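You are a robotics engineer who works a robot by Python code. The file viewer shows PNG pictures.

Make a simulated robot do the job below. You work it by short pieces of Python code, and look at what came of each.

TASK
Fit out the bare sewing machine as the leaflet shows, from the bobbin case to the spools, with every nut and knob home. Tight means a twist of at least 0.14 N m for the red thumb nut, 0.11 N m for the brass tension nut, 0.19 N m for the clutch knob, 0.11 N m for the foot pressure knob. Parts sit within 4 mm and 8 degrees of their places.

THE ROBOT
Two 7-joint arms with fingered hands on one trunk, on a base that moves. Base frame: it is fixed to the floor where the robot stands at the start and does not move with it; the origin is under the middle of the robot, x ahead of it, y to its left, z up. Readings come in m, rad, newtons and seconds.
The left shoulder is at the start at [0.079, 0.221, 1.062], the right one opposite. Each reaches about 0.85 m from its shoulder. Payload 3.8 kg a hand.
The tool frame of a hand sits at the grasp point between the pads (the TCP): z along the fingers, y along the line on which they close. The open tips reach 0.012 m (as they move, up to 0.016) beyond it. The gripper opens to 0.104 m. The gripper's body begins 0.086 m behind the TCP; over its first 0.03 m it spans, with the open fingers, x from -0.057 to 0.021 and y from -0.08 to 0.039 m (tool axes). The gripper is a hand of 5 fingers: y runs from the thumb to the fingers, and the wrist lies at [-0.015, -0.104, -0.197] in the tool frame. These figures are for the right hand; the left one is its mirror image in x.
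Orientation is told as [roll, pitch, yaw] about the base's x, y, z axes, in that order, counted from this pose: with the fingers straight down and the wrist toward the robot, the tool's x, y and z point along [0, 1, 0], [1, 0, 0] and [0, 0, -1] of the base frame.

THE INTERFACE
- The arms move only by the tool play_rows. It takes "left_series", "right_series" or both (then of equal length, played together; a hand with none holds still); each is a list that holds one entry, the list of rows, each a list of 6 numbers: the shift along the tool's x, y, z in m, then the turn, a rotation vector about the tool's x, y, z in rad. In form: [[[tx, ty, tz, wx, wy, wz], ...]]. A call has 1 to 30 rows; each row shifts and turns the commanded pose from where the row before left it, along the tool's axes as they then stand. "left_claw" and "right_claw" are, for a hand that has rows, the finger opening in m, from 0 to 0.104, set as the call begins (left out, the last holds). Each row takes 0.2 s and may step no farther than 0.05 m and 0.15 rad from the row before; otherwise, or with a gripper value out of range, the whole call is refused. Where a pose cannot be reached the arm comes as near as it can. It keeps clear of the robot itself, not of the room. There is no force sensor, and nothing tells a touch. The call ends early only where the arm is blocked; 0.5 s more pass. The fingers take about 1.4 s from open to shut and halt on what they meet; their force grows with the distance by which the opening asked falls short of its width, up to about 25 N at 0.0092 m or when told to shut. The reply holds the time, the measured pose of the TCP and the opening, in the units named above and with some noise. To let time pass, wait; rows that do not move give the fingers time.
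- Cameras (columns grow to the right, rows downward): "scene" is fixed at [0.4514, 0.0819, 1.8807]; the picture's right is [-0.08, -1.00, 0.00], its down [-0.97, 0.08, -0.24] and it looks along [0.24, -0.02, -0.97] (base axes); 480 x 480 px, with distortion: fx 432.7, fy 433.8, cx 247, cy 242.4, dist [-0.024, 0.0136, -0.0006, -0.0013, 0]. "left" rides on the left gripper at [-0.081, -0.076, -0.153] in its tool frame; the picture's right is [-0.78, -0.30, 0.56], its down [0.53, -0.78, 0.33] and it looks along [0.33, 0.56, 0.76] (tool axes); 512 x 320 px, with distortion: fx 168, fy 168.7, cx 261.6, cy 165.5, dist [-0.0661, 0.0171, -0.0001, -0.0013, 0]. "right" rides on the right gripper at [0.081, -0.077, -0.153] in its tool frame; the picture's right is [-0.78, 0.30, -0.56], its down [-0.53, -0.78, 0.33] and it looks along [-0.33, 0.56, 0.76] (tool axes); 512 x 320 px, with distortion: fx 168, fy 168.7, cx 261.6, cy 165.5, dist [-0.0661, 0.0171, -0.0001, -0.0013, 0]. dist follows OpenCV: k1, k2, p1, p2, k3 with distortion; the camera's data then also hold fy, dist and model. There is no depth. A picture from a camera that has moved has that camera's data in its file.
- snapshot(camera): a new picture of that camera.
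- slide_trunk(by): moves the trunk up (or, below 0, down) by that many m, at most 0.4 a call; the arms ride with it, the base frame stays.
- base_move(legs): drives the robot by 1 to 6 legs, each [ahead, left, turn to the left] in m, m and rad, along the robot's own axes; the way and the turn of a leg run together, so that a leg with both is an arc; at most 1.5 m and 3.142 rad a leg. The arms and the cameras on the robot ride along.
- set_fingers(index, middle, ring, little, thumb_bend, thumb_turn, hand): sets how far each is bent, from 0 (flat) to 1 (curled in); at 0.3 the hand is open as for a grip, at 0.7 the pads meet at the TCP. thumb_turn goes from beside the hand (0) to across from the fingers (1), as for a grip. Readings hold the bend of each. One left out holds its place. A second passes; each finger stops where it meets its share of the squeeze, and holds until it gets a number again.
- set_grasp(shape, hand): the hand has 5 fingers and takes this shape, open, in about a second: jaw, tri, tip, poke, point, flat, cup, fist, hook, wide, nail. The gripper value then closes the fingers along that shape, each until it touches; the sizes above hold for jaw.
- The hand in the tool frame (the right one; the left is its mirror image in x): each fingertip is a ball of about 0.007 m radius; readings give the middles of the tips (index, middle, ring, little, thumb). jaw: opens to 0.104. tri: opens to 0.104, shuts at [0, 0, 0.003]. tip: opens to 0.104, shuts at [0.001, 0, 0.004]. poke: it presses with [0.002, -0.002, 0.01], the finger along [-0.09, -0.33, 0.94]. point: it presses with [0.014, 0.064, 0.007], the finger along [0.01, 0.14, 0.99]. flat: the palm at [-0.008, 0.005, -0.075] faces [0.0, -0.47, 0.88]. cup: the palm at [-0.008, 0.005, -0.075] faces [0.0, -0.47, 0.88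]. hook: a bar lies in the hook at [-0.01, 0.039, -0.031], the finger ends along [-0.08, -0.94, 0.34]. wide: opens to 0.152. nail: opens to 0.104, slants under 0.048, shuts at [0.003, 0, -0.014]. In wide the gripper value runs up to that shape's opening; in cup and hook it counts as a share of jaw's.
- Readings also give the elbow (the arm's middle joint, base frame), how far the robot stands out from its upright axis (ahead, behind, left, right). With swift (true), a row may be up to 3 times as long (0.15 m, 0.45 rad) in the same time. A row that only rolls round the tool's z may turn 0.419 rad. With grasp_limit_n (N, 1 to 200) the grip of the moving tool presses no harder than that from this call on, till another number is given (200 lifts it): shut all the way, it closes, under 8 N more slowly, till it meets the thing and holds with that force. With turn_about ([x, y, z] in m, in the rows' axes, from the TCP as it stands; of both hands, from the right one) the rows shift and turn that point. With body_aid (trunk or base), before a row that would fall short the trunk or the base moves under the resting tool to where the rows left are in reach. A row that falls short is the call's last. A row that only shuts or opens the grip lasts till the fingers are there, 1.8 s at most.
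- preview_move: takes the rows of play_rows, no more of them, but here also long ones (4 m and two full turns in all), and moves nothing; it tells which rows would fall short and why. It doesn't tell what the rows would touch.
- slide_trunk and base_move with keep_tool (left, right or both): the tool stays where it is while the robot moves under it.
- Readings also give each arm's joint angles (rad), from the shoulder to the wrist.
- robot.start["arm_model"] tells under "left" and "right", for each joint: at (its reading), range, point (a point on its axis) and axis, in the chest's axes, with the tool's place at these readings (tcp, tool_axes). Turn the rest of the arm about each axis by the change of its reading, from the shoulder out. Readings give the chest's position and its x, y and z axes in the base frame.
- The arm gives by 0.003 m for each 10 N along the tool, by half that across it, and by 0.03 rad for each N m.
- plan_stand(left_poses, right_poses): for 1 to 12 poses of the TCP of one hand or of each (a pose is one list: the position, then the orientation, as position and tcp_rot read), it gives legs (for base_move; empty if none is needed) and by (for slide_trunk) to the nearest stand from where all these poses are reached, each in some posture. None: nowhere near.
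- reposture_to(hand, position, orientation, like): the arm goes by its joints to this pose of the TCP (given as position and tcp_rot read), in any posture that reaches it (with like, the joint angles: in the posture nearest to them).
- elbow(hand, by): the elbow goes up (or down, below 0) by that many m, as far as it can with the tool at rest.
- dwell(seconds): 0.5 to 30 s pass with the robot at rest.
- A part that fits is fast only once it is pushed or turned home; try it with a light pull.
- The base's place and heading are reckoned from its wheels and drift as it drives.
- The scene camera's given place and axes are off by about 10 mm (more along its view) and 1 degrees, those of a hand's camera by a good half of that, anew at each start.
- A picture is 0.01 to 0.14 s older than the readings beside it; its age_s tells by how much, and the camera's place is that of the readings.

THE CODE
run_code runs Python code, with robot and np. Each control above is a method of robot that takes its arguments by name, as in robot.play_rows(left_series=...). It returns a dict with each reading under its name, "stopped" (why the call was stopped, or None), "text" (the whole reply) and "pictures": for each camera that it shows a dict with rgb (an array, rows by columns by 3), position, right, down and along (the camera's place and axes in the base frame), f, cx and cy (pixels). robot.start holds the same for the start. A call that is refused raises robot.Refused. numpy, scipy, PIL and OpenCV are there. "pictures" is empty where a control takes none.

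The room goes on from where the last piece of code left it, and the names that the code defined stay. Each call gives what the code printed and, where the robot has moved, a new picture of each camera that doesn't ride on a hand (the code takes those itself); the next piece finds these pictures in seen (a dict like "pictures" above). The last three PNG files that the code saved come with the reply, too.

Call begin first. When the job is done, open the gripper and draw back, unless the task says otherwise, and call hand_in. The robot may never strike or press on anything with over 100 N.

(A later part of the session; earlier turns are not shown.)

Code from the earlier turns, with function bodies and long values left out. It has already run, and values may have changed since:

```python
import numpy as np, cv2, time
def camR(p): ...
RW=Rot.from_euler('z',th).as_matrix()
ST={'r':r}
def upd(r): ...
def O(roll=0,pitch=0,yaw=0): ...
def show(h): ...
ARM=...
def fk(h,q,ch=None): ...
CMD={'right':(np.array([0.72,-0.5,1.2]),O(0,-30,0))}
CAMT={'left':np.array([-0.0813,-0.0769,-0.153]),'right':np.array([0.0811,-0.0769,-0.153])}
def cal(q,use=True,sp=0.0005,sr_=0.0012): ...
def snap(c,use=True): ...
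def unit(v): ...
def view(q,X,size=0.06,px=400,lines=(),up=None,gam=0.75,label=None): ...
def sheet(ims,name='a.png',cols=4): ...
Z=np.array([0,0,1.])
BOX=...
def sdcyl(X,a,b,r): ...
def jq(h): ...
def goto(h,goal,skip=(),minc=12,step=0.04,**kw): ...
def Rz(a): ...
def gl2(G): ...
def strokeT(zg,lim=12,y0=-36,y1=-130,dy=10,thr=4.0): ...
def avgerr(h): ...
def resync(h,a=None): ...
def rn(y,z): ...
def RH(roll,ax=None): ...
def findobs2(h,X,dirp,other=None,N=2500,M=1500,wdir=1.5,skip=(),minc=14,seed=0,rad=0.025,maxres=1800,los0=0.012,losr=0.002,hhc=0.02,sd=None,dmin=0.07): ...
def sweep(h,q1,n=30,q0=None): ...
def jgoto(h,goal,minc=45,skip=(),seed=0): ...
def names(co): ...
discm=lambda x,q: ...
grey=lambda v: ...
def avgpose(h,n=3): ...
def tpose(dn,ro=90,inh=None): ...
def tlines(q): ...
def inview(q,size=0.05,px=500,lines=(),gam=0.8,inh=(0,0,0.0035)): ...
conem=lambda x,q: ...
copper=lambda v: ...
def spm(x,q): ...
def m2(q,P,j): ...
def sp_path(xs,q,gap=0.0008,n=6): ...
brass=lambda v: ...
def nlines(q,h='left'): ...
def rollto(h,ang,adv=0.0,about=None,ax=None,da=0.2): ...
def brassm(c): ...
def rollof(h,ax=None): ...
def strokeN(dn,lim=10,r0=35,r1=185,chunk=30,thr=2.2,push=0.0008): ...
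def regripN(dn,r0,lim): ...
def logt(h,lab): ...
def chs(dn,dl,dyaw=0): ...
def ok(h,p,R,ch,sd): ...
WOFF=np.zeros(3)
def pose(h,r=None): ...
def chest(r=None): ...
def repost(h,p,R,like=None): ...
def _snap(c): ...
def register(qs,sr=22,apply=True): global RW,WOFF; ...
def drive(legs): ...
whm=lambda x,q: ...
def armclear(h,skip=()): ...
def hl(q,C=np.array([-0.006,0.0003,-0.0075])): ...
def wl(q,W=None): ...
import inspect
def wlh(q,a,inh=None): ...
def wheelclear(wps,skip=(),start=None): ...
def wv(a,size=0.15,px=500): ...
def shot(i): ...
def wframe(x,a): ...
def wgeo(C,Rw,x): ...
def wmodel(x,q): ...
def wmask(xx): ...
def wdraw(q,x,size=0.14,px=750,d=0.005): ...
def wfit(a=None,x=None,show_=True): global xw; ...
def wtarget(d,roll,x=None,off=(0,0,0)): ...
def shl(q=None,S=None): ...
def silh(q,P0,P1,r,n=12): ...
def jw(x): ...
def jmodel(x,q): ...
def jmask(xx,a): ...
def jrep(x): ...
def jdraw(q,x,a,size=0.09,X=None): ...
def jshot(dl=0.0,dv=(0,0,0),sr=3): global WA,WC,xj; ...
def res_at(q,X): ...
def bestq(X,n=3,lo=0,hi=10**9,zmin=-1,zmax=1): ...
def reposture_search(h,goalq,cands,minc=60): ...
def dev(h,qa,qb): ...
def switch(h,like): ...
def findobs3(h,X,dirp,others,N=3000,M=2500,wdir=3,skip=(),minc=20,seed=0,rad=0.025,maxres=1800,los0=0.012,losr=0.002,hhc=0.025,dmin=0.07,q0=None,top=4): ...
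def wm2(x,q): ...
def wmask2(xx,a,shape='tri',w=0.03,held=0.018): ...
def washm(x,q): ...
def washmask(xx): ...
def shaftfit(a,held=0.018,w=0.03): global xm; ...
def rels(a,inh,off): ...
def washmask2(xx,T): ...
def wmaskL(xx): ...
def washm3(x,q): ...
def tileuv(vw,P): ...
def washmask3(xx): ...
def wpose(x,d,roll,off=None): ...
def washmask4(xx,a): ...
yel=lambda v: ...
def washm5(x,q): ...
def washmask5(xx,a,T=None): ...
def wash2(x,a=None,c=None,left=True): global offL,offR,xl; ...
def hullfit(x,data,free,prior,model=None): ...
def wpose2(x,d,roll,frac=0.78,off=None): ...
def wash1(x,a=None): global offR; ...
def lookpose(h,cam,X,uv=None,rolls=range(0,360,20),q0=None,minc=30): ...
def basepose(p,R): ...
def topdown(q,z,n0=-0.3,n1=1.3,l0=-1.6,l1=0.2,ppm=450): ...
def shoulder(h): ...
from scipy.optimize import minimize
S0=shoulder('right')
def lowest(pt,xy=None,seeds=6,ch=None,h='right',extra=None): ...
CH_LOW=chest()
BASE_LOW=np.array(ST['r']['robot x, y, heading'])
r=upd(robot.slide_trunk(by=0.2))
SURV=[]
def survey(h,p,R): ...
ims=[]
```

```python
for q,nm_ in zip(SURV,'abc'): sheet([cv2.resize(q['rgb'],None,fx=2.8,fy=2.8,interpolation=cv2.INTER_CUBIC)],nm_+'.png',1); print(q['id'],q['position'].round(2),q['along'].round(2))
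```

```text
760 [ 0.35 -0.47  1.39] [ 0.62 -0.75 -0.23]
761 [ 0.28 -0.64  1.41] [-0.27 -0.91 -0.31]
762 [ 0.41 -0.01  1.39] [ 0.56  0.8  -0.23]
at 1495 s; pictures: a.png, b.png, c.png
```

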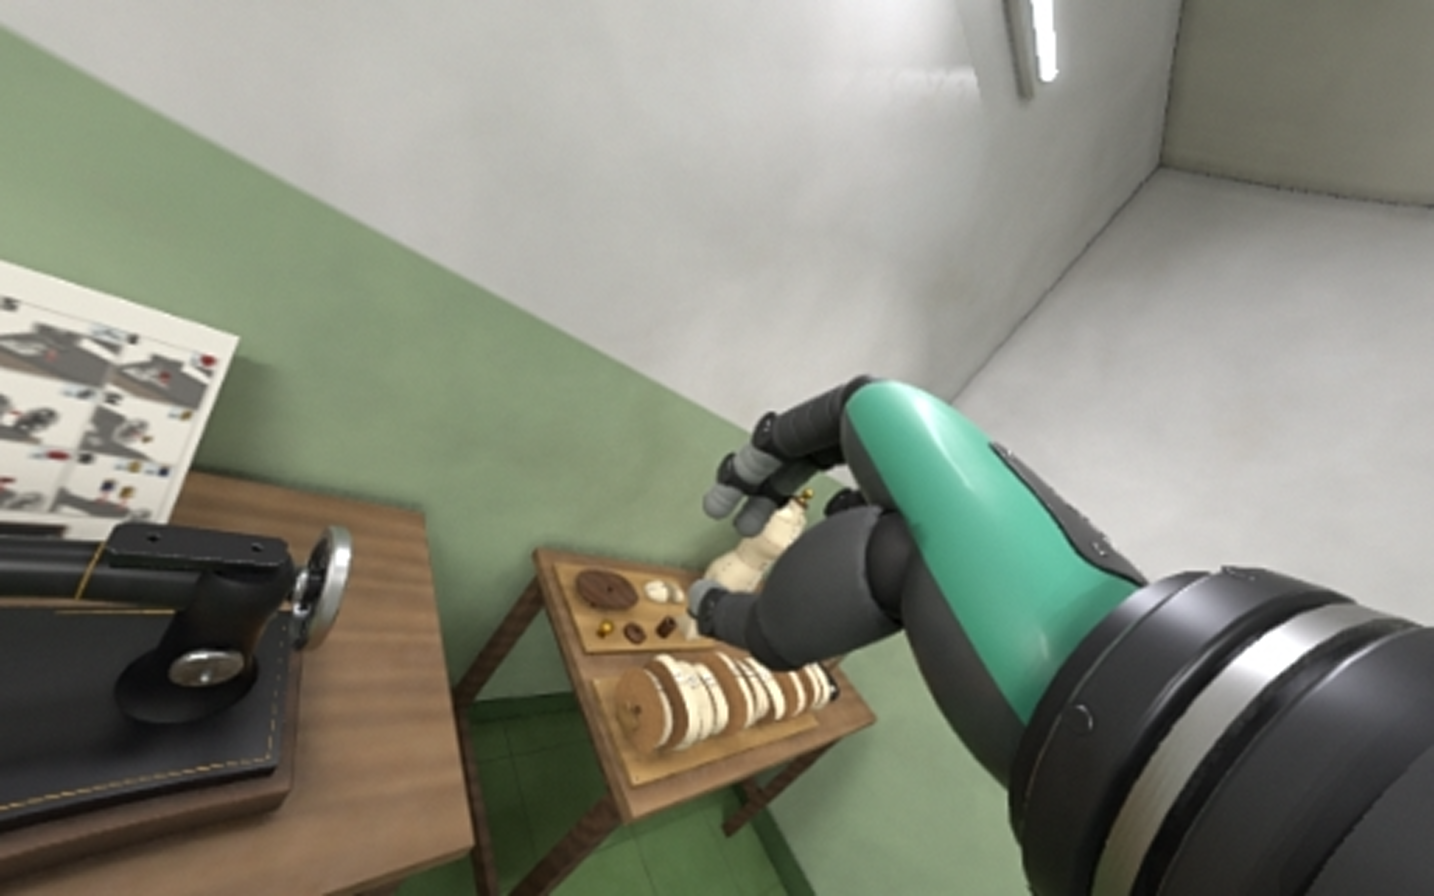

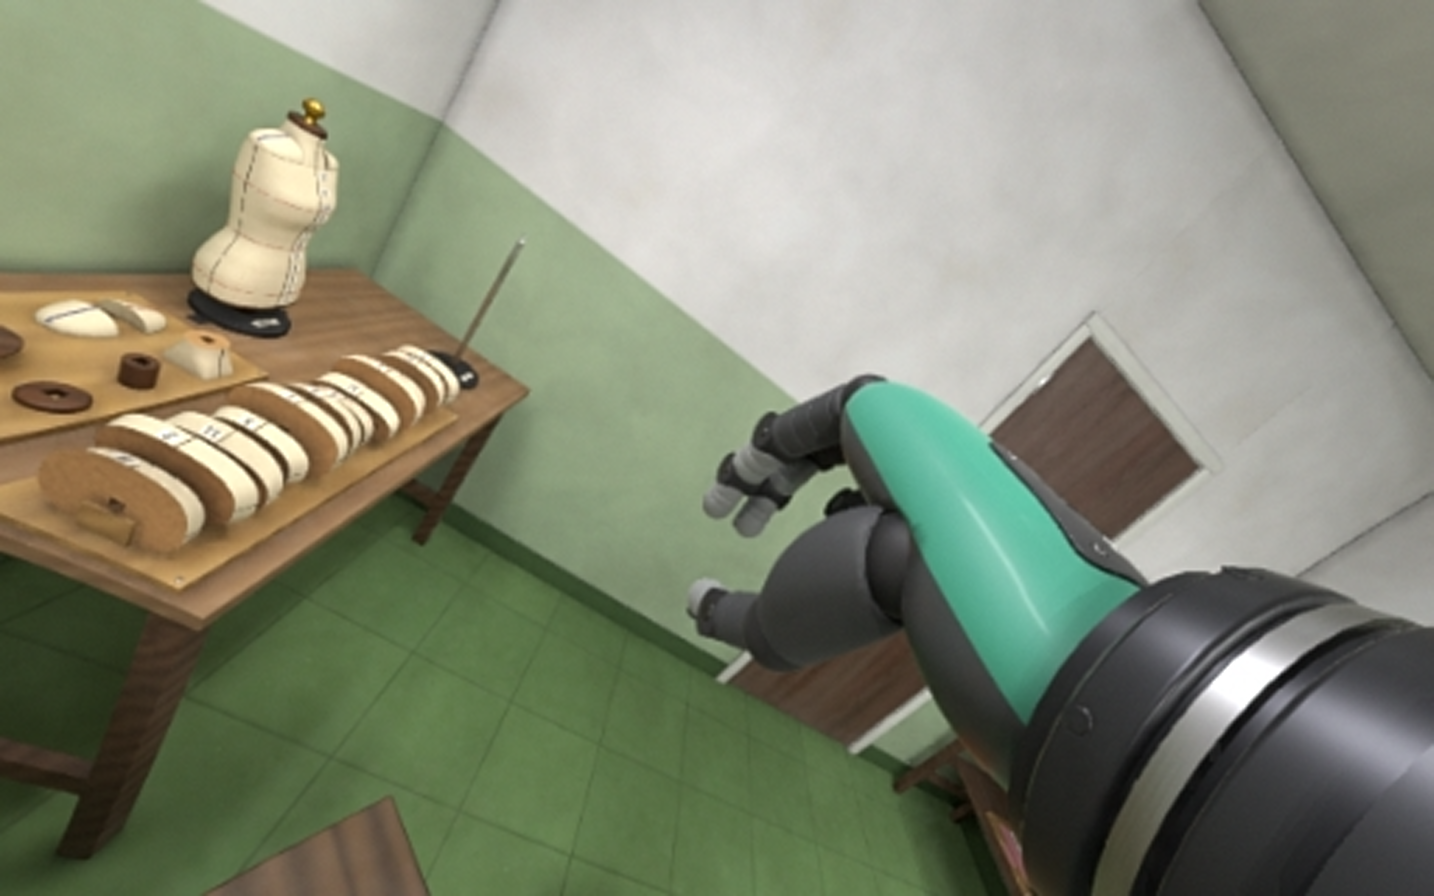

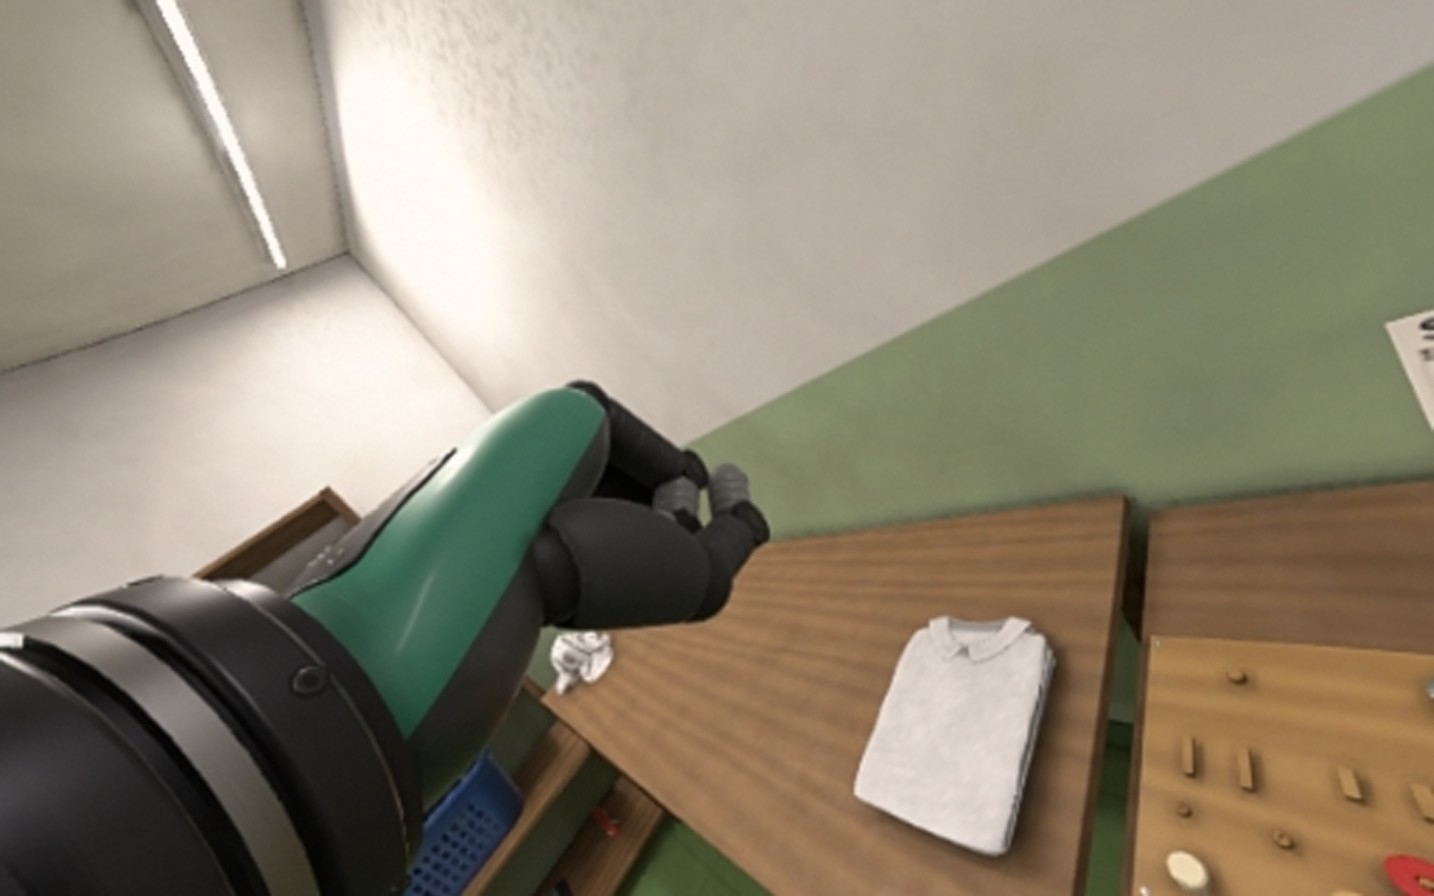

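```python
def look(h,cam,X,uv=None,minself=0.06):
    L=lookpose(h,cam,X,uv=uv,rolls=range(0,360,15))
    for p,R,q in L:
        pts=fk(h,q)[2]; cp=p+R@CAMT[h]
        if sdcyl(cp[None],pts[3],pts[5],0.0)[0]<0.085 or abs(q[5])>1.6: continue
        try:
            goto(h,(p,R),minc=40); qq=snap(h); SURV.append(qq); return qq
        except Exception as e: last=e
    print('no look',h,len(L))
ims=[]
for h,cam,X in (('left',(0.25,0.25,1.35),(0.2,2.0,0.8)),('left',(0.05,0.38,1.35),(-1.5,1.3,0.3)),('right',(0.05,-0.72,1.35),(-1.5,-1.0,0.2))):
    q=look(h,cam,X)
    if q is not None: ims.append(q)
for q,nm_ in zip(ims,'abc'): sheet([cv2.resize(q['rgb'],None,fx=2.8,fy=2.8,interpolation=cv2.INTER_CUBIC)],nm_+'.png',1); print(q['id'],q['position'].round(2),q['along'].round(2))
```

```text
no look left 1
no look left 3
no look right 0
at 1495 s; pictures: none, as the robot has not moved
```

```python
ims=[]
for h,p,R in (('left',(0.25,0.60,1.32),O(0,-35,80)),('left',(-0.12,0.62,1.32),O(0,-30,135)),('right',(-0.15,-0.92,1.32),O(0,-25,-130))):
    try: q=survey(h,p,R); ims.append(q)
    except Exception as e: print(h,p,e)
for q,nm_ in zip(ims,'abc'): sheet([cv2.resize(q['rgb'],None,fx=2.8,fy=2.8,interpolation=cv2.INTER_CUBIC)],nm_+'.png',1); print(q['id'],q['position'].round(2),q['along'].round(2))
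```

```text
OFF [-0.007  -0.0016 -0.0025] [-0.0048 -0.005   0.0088]
time_s: 1498.7
left_position: [0.0359, 0.646, 1.3175]
left_tcp_rot: [-0.007, -0.607, 1.743]
left_grip_width: 0.0001
left_shape: fist
left_bend: [1.0, 1.0, 1.0, 1.0, 0.86, 0.85]
left_fingertips: [[-0.0044, -0.0043, -0.0564], [0.0099, -0.0074, -0.0577], [0.025, -0.0085, -0.0616], [0.0359, -0.0101, -0.
mv left (338.8, 'side', 'arm') (562.0, 'cam', 'wrist')
OFF [-0.0082 -0.0022 -0.0023] [-0.0039 -0.0027  0.0064]
time_s: 1501.7
left_position: [-0.3212, 0.5427, 1.3177]
left_tcp_rot: [0.001, -0.519, 2.696]
left_grip_width: 0.0001
left_shape: fist
left_bend: [1.0, 1.0, 1.0, 1.0, 0.86, 0.85]
left_fingertips: [[-0.0044, -0.0043, -0.0564], [0.0099, -0.0074, -0.0577], [0.025, -0.0085, -0.0616], [0.0359, -0.0101, -0
mv left (388.8, 'side', 'arm') (846.4, 'arm', 'arm')
OFF [-0.0017  0.0013  0.0036] [-0.0015 -0.0023  0.0003]
time_s: 1504.9
left_position: [-0.3208, 0.543, 1.3173]
left_tcp_rot: [0.001, -0.519, 2.696]
left_grip_width: 0.0001
left_shape: fist
left_bend: [1.0, 1.0, 1.0, 1.0, 0.86, 0.85]
left_fingertips: [[-0.0044, -0.0043, -0.0564], [0.0099, -0.0074, -0.0577], [0.025, -0.0085, -0.0616], [0.0359, -0.0101, -0.
mv right (576.1, 'wheelM', 'cam') (787.4, 'arm', 'arm')
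763 [0.3  0.43 1.4 ] [-0.18  0.94 -0.31]
764 [0.03 0.58 1.41] [-0.85  0.37 -0.38]
765 [-0.   -0.87  1.43] [-0.79 -0.4  -0.46]
at 1505 s; pictures: scene, a.png, b.png, c.png
```

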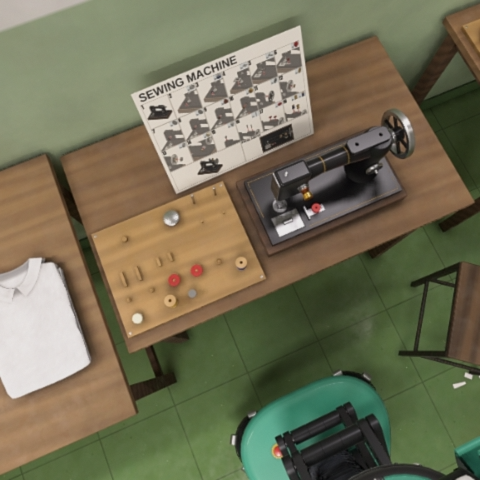

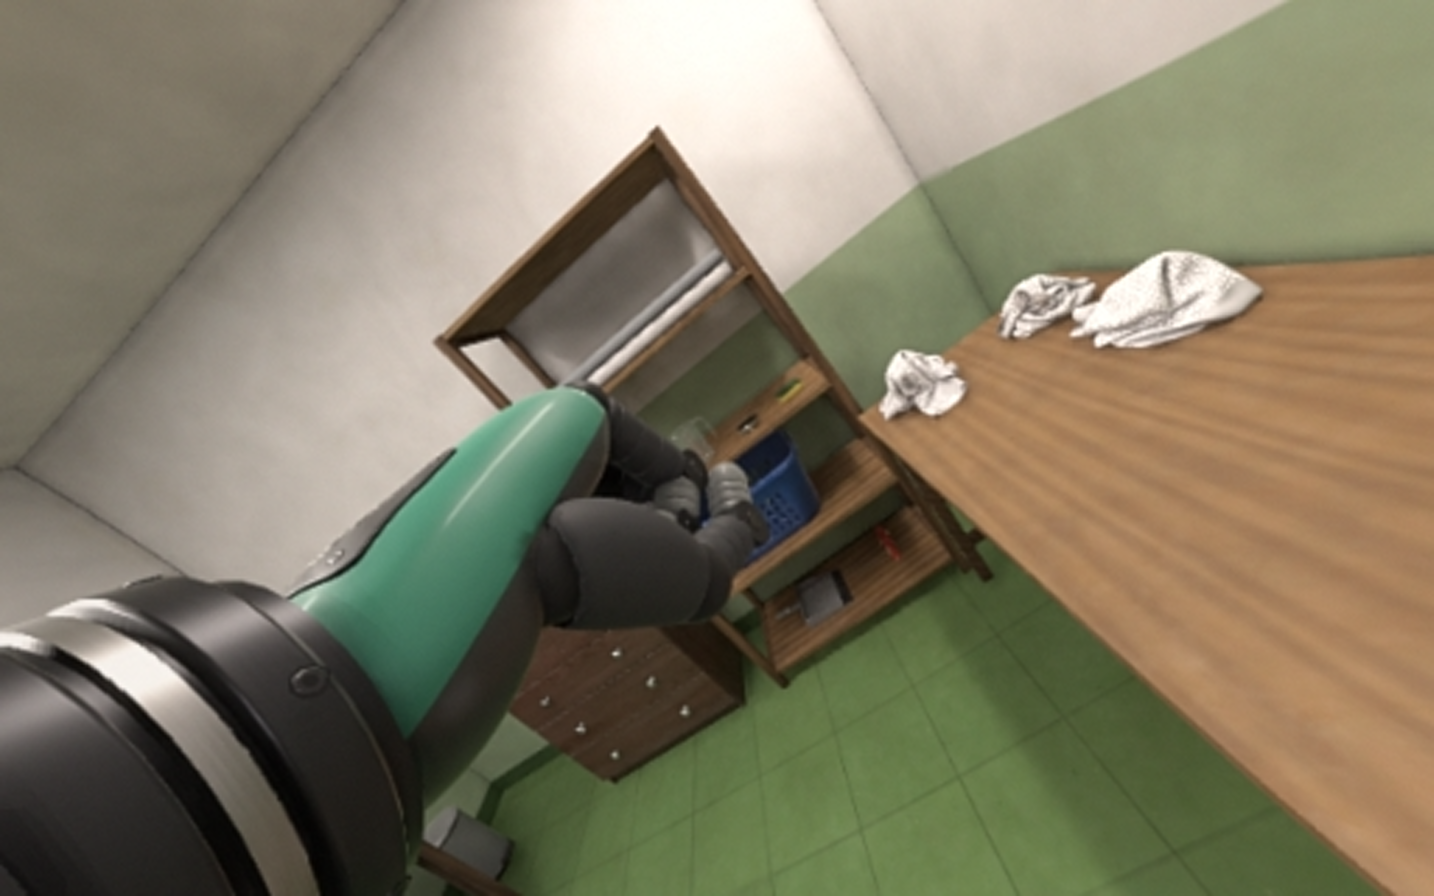

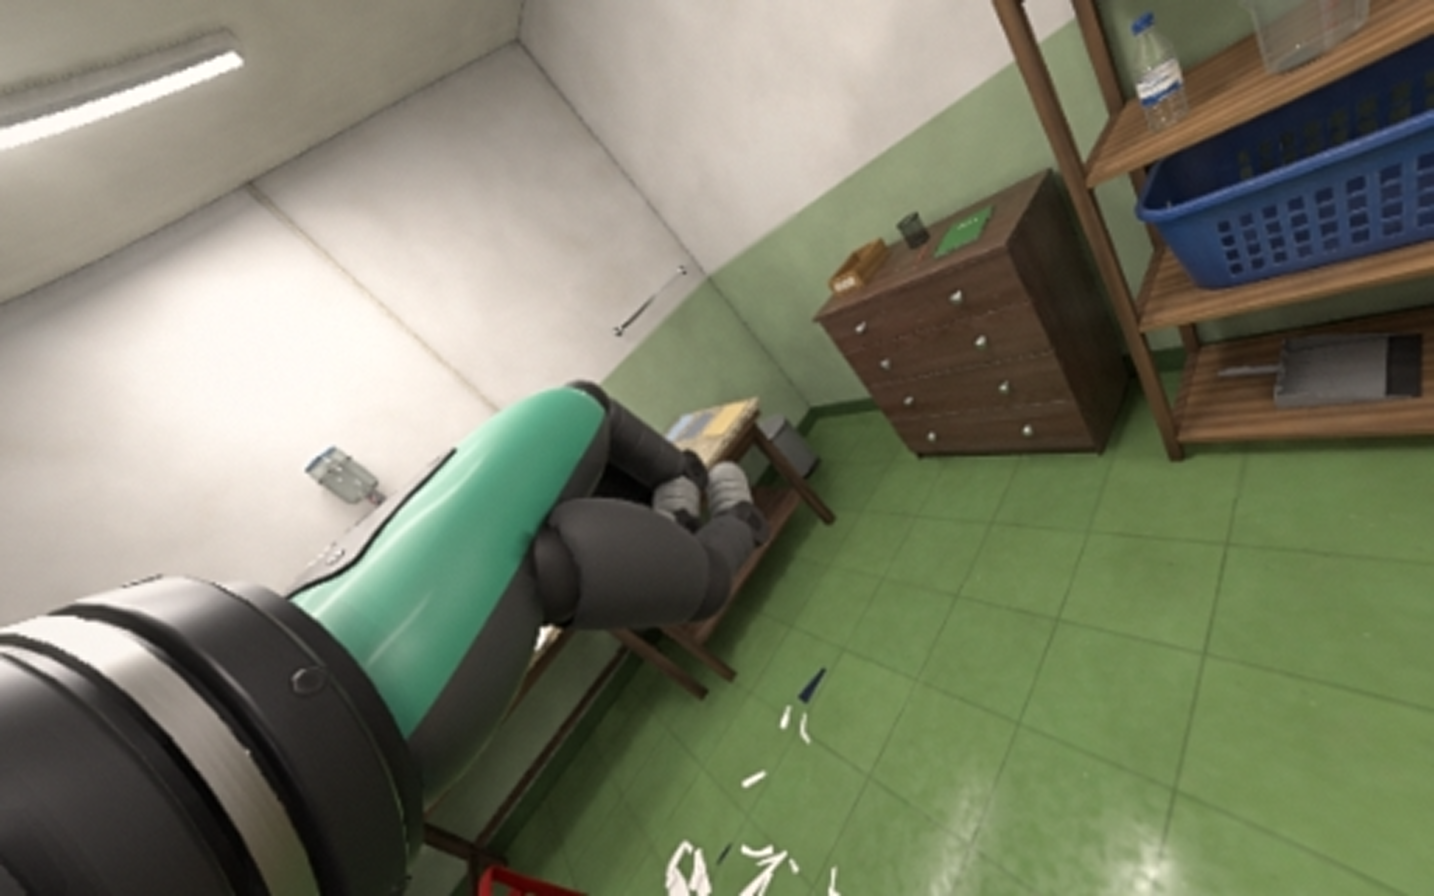

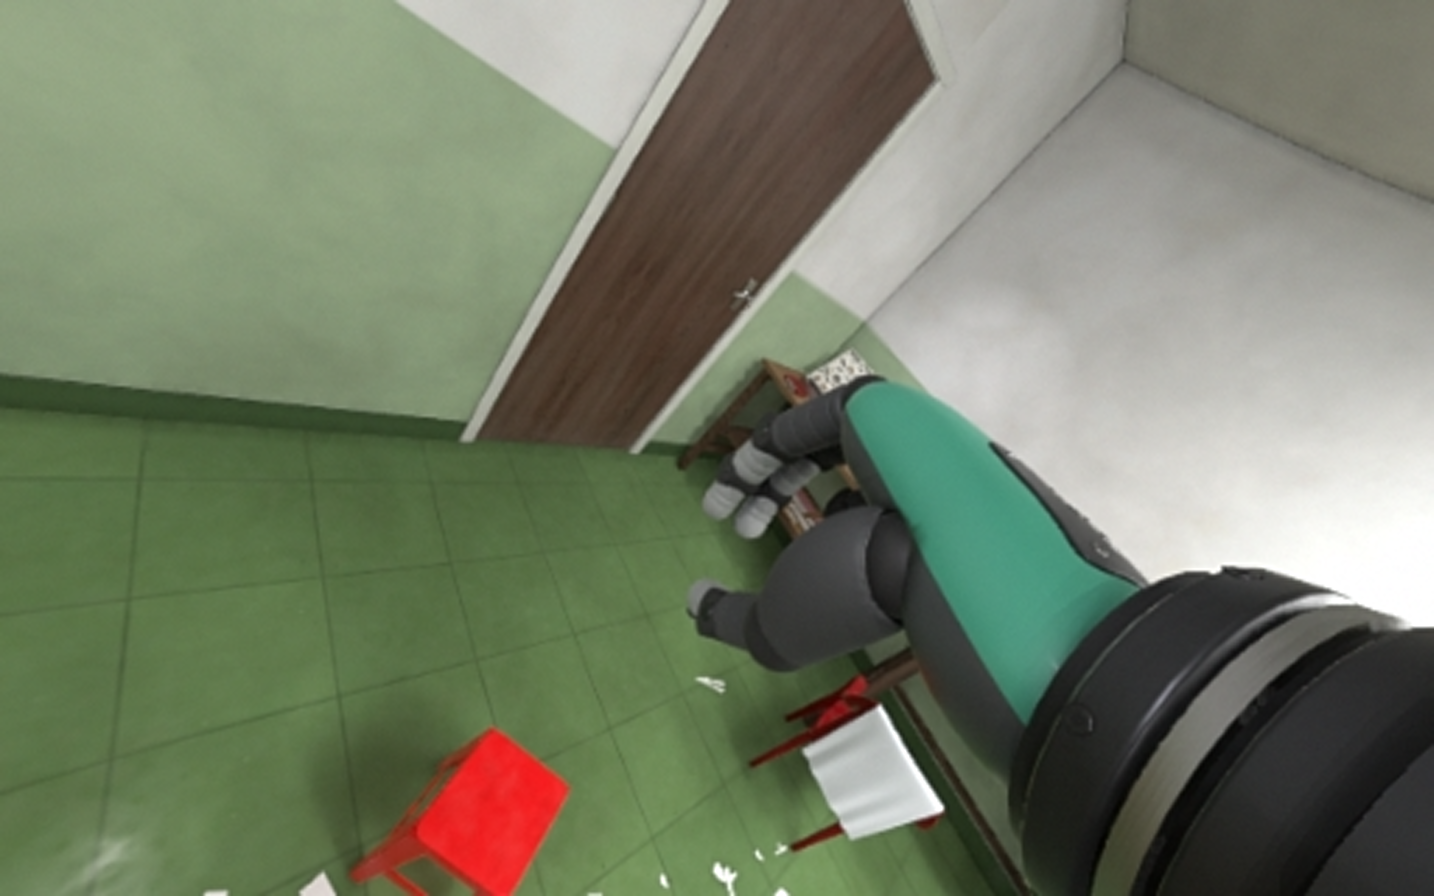

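```python
def pray(q,u,v):
    x=cv2.undistortPoints(np.array([[[u,v]]],float),np.array([[q['f'],0,q['cx']],[0,q['fy'],q['cy']],[0,0,1]]),np.array(q['dist']))[0,0]; return q['position'],unit(camR(q)@np.r_[x,1])
def pz(q,u,v,z=0,s=2.8): o,d=pray(q,(u+0.5)/s-0.5,(v+0.5)/s-0.5); return o+d*(z-o[2])/d[2]
def ptri(*obs,s=2.8):
    A=np.zeros((3,3)); b=np.zeros(3)
    for q,u,v in obs: o,d=pray(q,(u+0.5)/s-0.5,(v+0.5)/s-0.5); M=np.eye(3)-np.outer(d,d); A+=M; b+=M@o
    return np.linalg.solve(A,b)
q3,q4=shot(763),shot(764)
print('leg',pz(q4,1176,459),pz(q3,784,686),'leg2',pz(q3,985,577),pz(q3,967,572))
print('chest',pz(q4,1101,453),pz(q4,918,456),pz(q3,743,704))
print('pan handle',ptri((q4,1222,372),(q3,778,615)),'pan lip',ptri((q4,1420,394),(q3,853,597)))
print('table edge',pz(q3,860,415,0.76),pz(q3,1380,890,0.76))
sheet([topdown(q3,0,-1.2,0.8,0.2,2.4,330),topdown(q4,0,-1.2,0.8,0.2,2.4,330)],'a.png',2)
sheet([view(q,[0.0,1.85,0.2],0.9,750) for q in (q3,q4)],'b.png',2)
```

```text
leg [-0.4144  1.9096  0.    ] [-0.4234  1.9155  0.    ] leg2 [0.4842 1.8248 0.    ] [0.4479 1.8946 0.    ]
chest [-0.6295  1.9464  0.    ] [-1.4076  1.9651  0.    ] [-0.6373  1.9539  0.    ]
pan handle [-0.308   2.1369  0.1453] pan lip [0.0227 2.0221 0.094 ]
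table edge [0.4598 1.9594 0.76  ] [0.4333 0.6124 0.76  ]
at 1505 s; pictures: a.png, b.png
```

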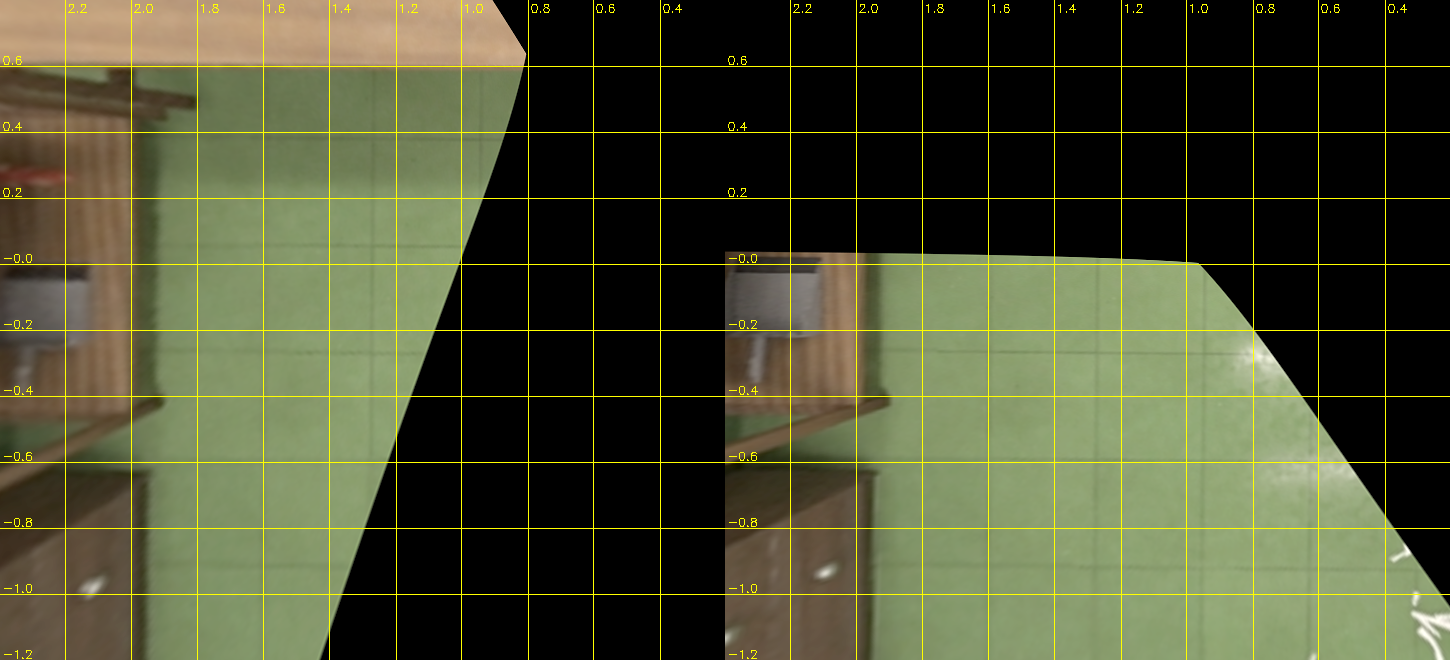

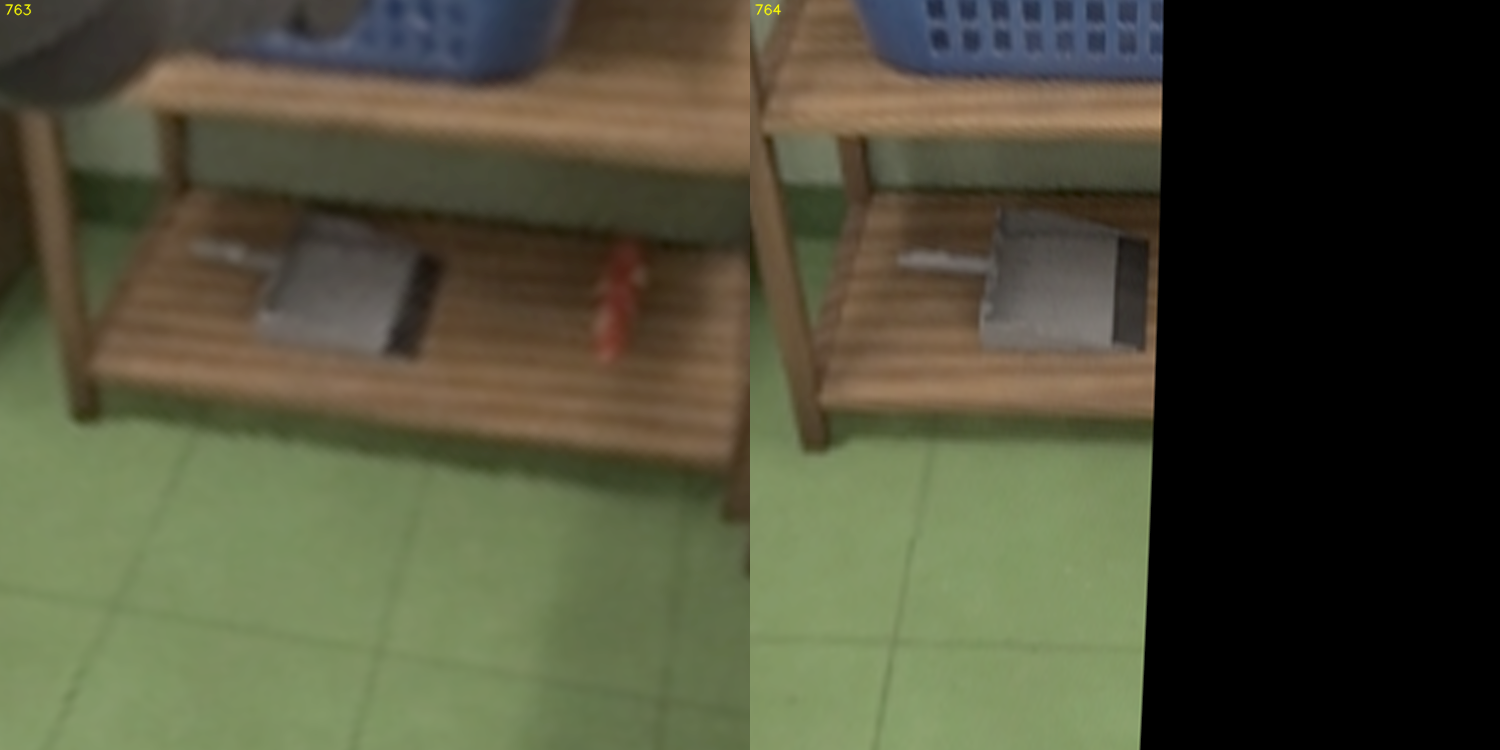

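```python
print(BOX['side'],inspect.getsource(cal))
BOX['side']=([0.42,0.244,0.66],[1.15,1.97,0.80])
BOX['shelfU']=([-0.44,1.90,0.47],[0.47,2.32,1.9]); BOX['shelfB']=([-0.44,1.90,0.0],[0.47,2.32,0.11]); BOX['shelfL1']=([-0.445,1.90,0],[-0.395,1.95,0.5]); BOX['shelfL2']=([0.42,1.80,0],[0.52,1.95,0.7]); BOX['drawers']=([-1.42,1.92,0],[-0.61,2.35,0.95])
def basexy():
    x,y,th=ST['r']['robot x, y, heading']; p=RW.T@np.array([x,y,0])+WOFF; v=RW.T@np.array([np.cos(th),np.sin(th),0]); return p[0],p[1],np.arctan2(v[1],v[0])
def inbase(p,R):
    x,y,th=basexy(); return np.array([x,y,0])+Rz(th)@np.array(p,float),Rz(th)@R
def drv(*legs):
    r=upd(robot.base_move(legs=[list(map(float,l)) for l in legs])); print(r.get('stopped'),np.round(basexy(),3))
    for h in CMD: CMD[h]=pose(h)
def leg_to(n,l,th=None):
    x,y,t=basexy(); d=Rz(-t)@np.array([n-x,l-y,0]); return [d[0],d[1],0]
def turn_to(deg): return [0,0,(np.radians(deg)-basexy()[2]+np.pi)%(2*np.pi)-np.pi]
for h in CMD: CMD[h]=pose(h)
goto('left',inbase((0.30,0.70,1.32),O(0,-35,70)),minc=40); goto('left',inbase((0.50,0.26,1.25),O(0,-30,0)),minc=40)
goto('right',inbase((0.30,-0.68,1.32),O(0,-35,-70)),minc=40); goto('right',inbase((0.50,-0.26,1.25),O(0,-30,0)),minc=40)
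show('left'); show('right'); print(np.round(basexy(),3),ST['r']['stands out'])
```

```text
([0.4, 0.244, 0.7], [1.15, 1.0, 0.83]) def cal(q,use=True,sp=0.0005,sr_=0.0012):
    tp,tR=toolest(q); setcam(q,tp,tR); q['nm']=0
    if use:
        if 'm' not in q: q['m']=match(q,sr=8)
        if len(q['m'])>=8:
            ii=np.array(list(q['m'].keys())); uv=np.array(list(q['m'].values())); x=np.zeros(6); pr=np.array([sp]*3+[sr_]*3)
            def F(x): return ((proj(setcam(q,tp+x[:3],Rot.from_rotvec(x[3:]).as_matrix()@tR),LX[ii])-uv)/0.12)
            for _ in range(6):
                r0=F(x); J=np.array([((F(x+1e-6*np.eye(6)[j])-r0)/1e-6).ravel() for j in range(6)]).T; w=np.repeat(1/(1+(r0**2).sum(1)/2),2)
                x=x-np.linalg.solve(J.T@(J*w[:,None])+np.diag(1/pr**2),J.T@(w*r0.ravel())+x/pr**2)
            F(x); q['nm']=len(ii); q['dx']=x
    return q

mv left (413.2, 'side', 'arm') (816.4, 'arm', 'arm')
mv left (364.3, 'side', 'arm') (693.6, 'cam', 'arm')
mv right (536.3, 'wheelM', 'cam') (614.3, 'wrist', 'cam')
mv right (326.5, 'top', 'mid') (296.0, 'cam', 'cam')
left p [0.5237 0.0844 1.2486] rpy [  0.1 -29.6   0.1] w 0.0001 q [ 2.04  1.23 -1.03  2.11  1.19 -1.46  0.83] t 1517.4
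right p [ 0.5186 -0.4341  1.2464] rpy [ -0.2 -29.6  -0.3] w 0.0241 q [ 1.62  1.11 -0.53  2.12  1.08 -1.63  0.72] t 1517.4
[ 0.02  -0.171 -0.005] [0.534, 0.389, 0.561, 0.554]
at 1517 s; pictures: scene
```

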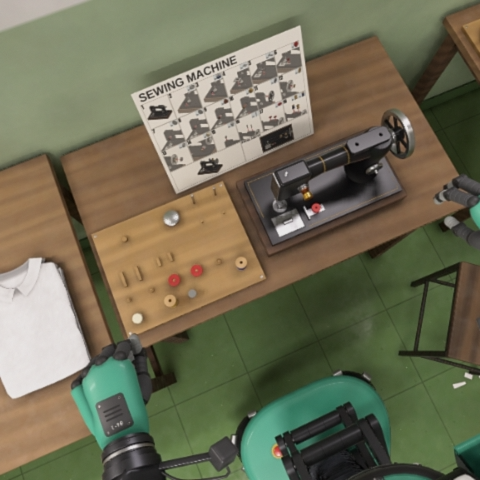

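```python
drv(leg_to(-0.2,0.1)); drv(turn_to(90)); drv(leg_to(-0.3,1.0))
a=snap('right',False); c=snap('left',False); SURV+=[a,c]
sheet([cv2.resize(q['rgb'],None,fx=2.8,fy=2.8,interpolation=cv2.INTER_CUBIC) for q in (a,c)],'a.png',1)
```

```text
None [-0.2    0.096 -0.007]
None [-0.197  0.101  1.579]
None [-0.294  0.99   1.565]
at 1532 s; pictures: scene, a.png
```

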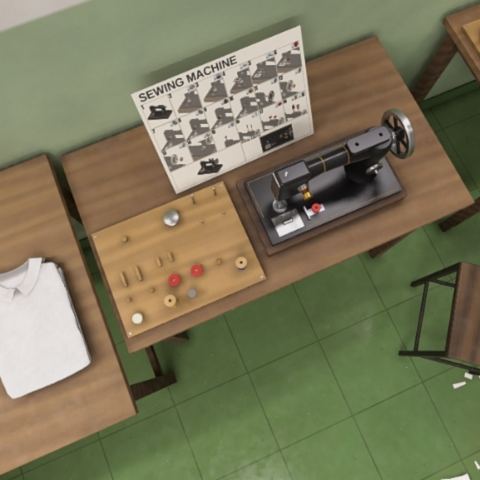

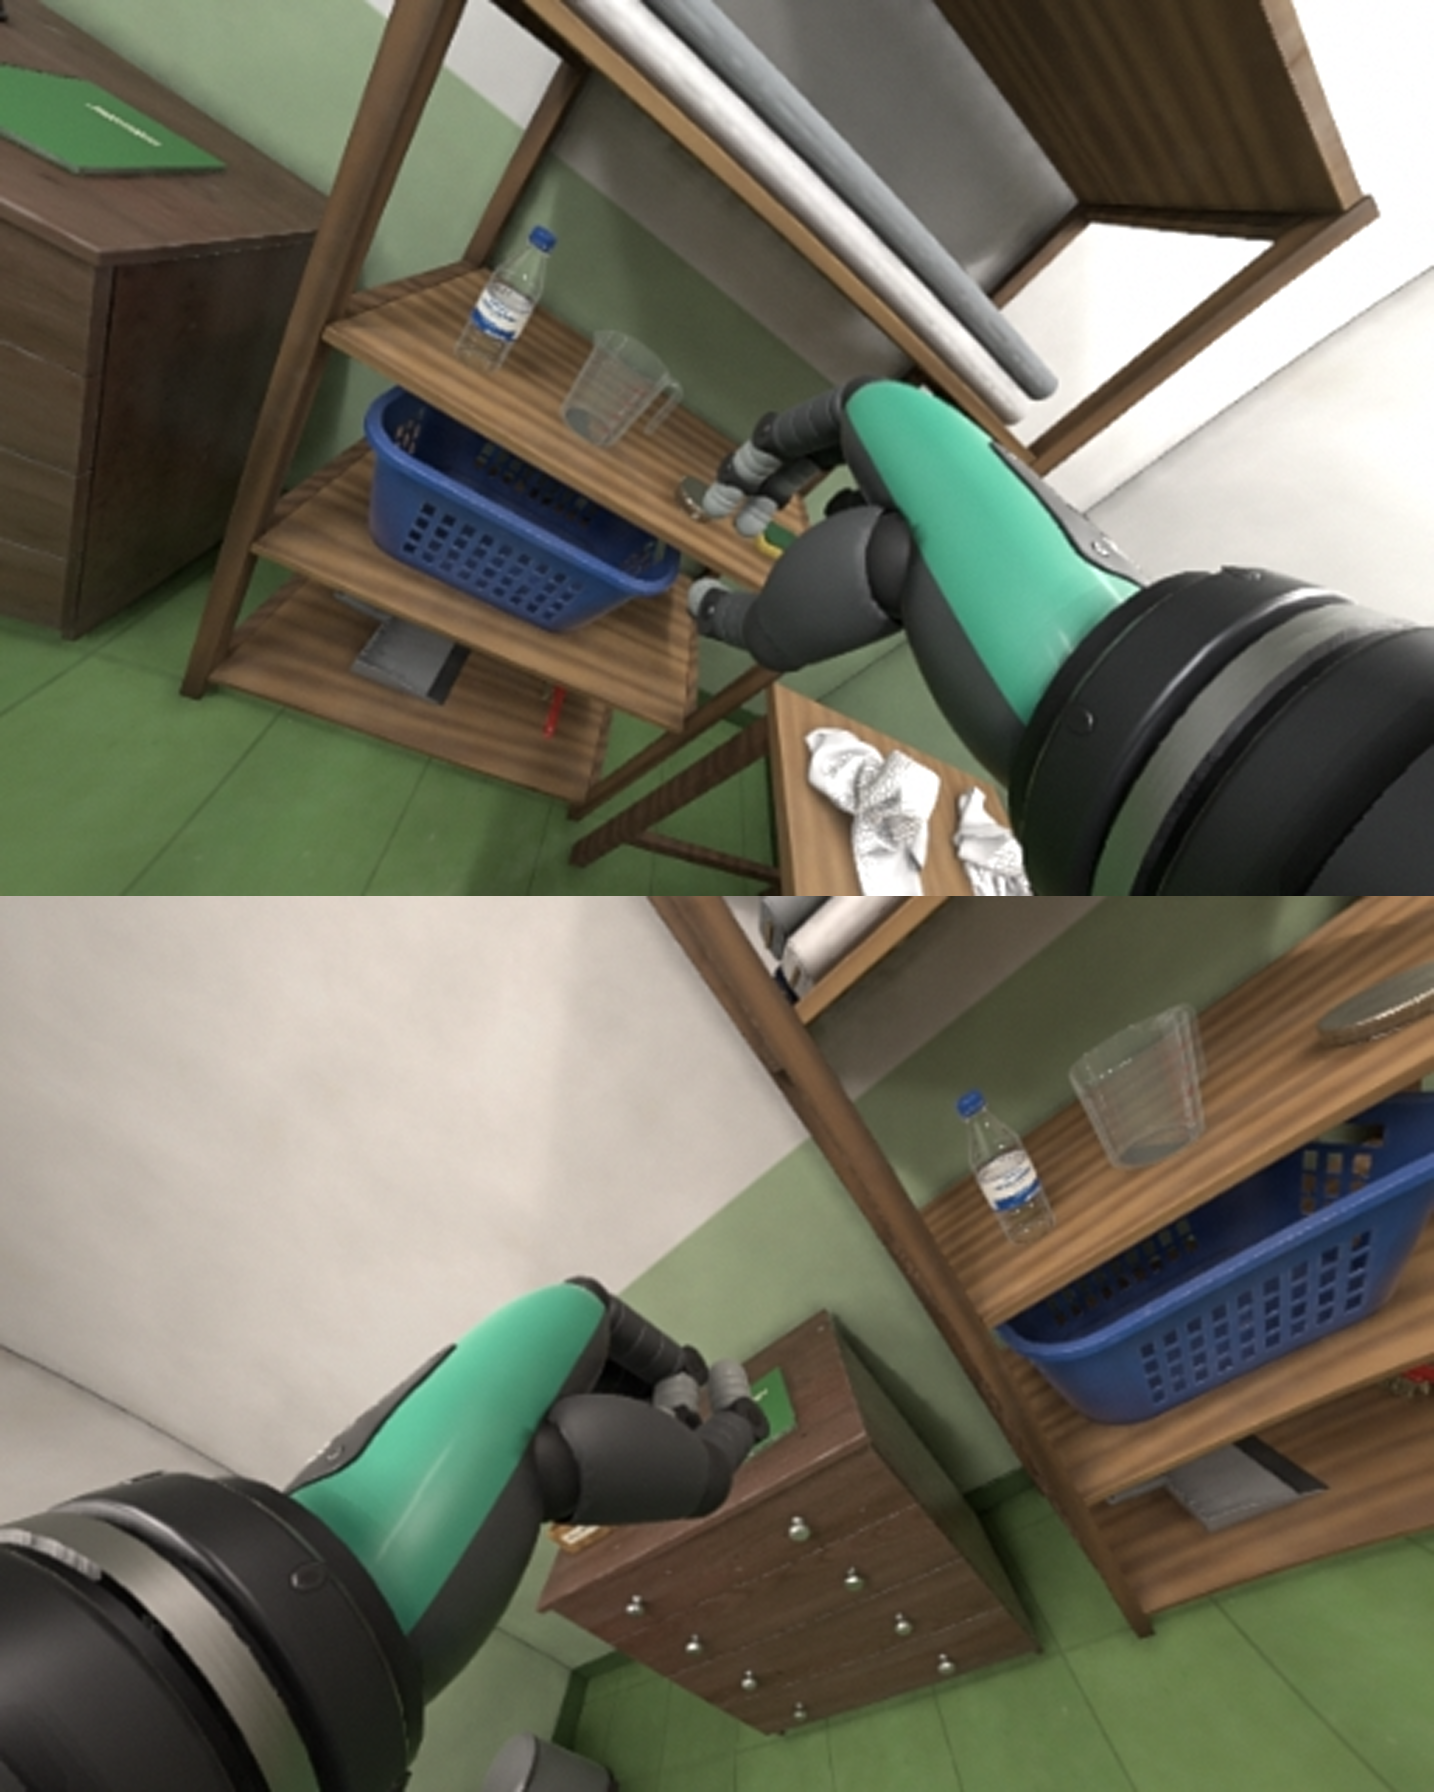

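```python
qa,qc=SURV[-2],SURV[-1]
for nm_,A,B in (('leg',(193,696),(1145,740)),('pan lip corner',(443,705),(1326,594)),('pan back corner',(355,672),(1211,635)),('shelf2',(252,545),(1087,599)),('shelf3',(325,333),(985,422)),('cap',(542,238),(970,206)),('handle',(338,597),(1112,606))): print(nm_,ptri((qa,*A),(qc,*B)).round(3))
print(pz(qa,193,696),pz(qc,1145,740),pz(qa,575,818),pz(qa,578,866))
Xp=np.array([-0.1,2.05,0.15]); sheet([view(q,Xp,0.6,750) for q in (qa,qc)],'a.png',2)
print(CH_LOW,BASE_LOW)
```

```text
leg [-0.399  1.916 -0.033]
pan lip corner [0.043 2.012 0.067]
pan back corner [-0.167  2.014  0.07 ]
shelf2 [-0.372  1.889  0.541]
shelf3 [-0.376  1.898  0.943]
cap [-0.244  2.016  1.156]
handle [-0.291  2.127  0.131]
[-0.3927  1.9022  0.    ] [-0.401   1.9019  0.    ] [0.4756 1.8887 0.    ] [ 0.5093  1.79   -0.    ]
(array([ 0.1382, -0.1676,  0.891 ]), array([[ 0.8597,  0.0014,  0.5109],
       [-0.0012,  1.    , -0.0006],
       [-0.5109, -0.0001,  0.8597]])) [ 0.0766 -0.1496  0.336 ]
at 1532 s; pictures: a.png
```

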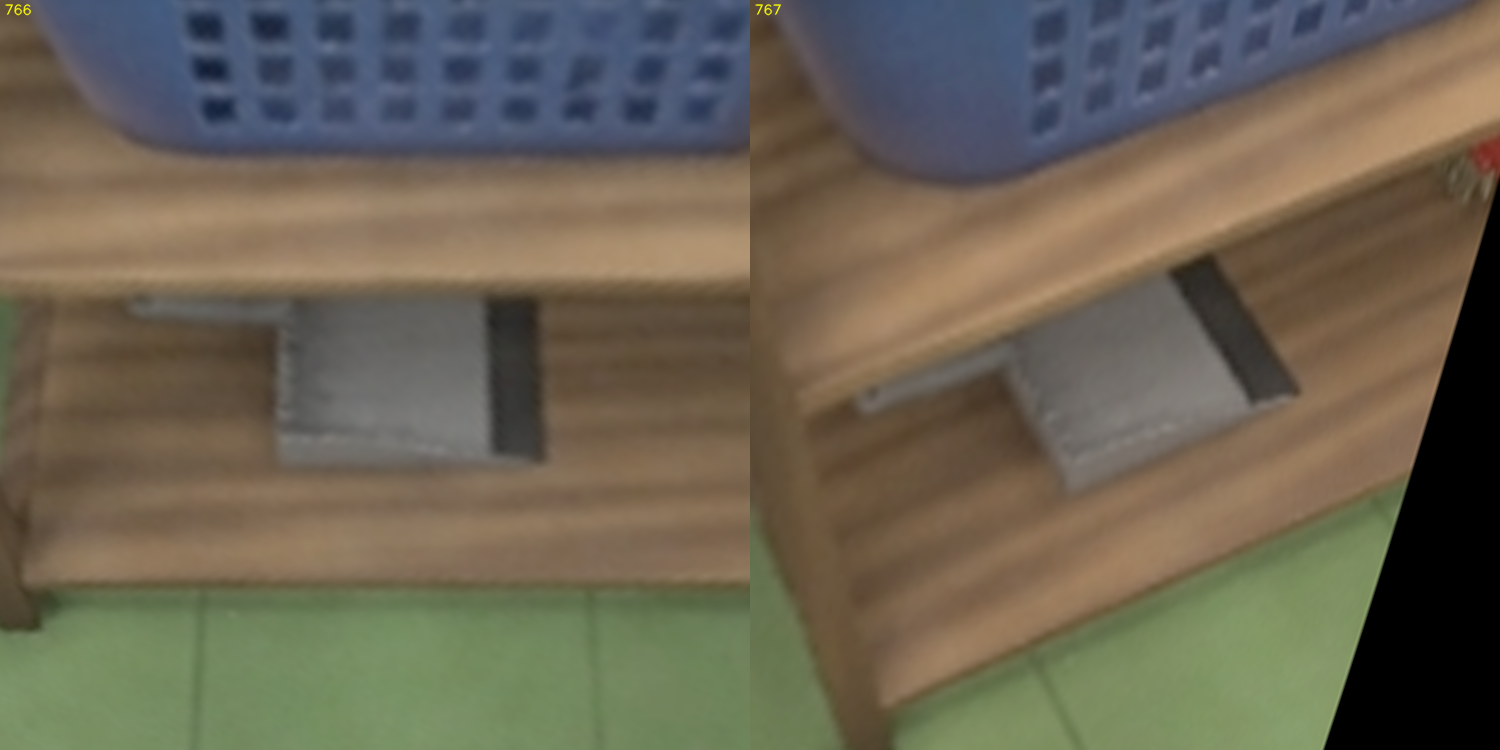

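```python
BOX['shelfU']=([-0.42,1.885,0.52],[0.49,2.32,1.9]); BOX['shelfB']=([-0.42,1.89,0.0],[0.49,2.32,0.10]); BOX['shelfL1']=([-0.42,1.885,0],[-0.37,1.94,0.55])
r=upd(robot.slide_trunk(by=ST['r']['trunk travel left (down, up)'][0])); print(r.get('stopped'),r['trunk travel left (down, up)'])
for h in CMD: CMD[h]=pose(h); show(h)
for h,s in (('right',-1),('left',1)):
    for P,R in (((0.62,s*0.28,0.85),O(0,-30,0)),((0.58,s*0.30,0.55),O(0,-15,0)),((0.48,s*0.30,0.30),O(0,0,0))):
        try: goto(h,inbase(P,R),minc=40)
        except Exception as e: print(h,P,e); break
    show(h); print(armclear(h))
a=snap('right',False); c=snap('left',False); SURV+=[a,c]
sheet([cv2.resize(q['rgb'],None,fx=2.8,fy=2.8,interpolation=cv2.INTER_CUBIC) for q in (a,c)],'a.png',1); print(ST['r']['stands out'],ST['r']['trunk travel left (down, up)'])
```

```text
None [0.0, 0.456]
right p [-0.0289  1.4852  1.0497] rpy [ -0.1 -30.2  89.5] w 0.0241 q [ 2.05  0.95 -0.25  2.18  1.15 -2.02  0.7 ] t 1535.4
left p [-0.5476  1.4903  1.054 ] rpy [  0.  -29.7  89.9] w 0.0001 q [ 2.12  0.97 -0.35  2.17  1.18 -1.98  0.75] t 1535.4
mv right (171.2, 'side', 'arm') (295.1, 'cam', 'cam')
mv right (141.6, 'side', 'arm') (389.2, 'cam', 'cam')
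mv right (141.8, 'side', 'arm') (567.6, 'cam', 'thumb')
right p [0.01   1.4704 0.2999] rpy [ 0.1  0.1 89.8] w 0.0241 q [ 0.46  1.04 -0.8   1.75 -0.04 -0.56  1.25] t 1542.0
([(186.8, 'side'), (478.4, 'shelfU')], array([0.168, 1.152, 0.703]))
mv left (290.4, 'shelfU', 'thumb') (586.5, 'cam', 'cam')
mv left (292.2, 'shelfU', 'thumb') (434.3, 'cam', 'cam')
mv left (325.8, 'drawers', 'fing') (376.0, 'cam', 'cam')
left p [-0.5908  1.4736  0.2969] rpy [-0.1  0.1 89.7] w 0.0001 q [ 0.43  0.99 -0.75  1.74 -0.03 -0.58  1.18] t 1547.8
([(509.3, 'shelfL1'), (509.8, 'shelfU')], array([-0.751,  1.148,  0.695]))
[0.536, 0.385, 0.533, 0.54] [0.0, 0.456]
at 1548 s; pictures: scene, a.png
```

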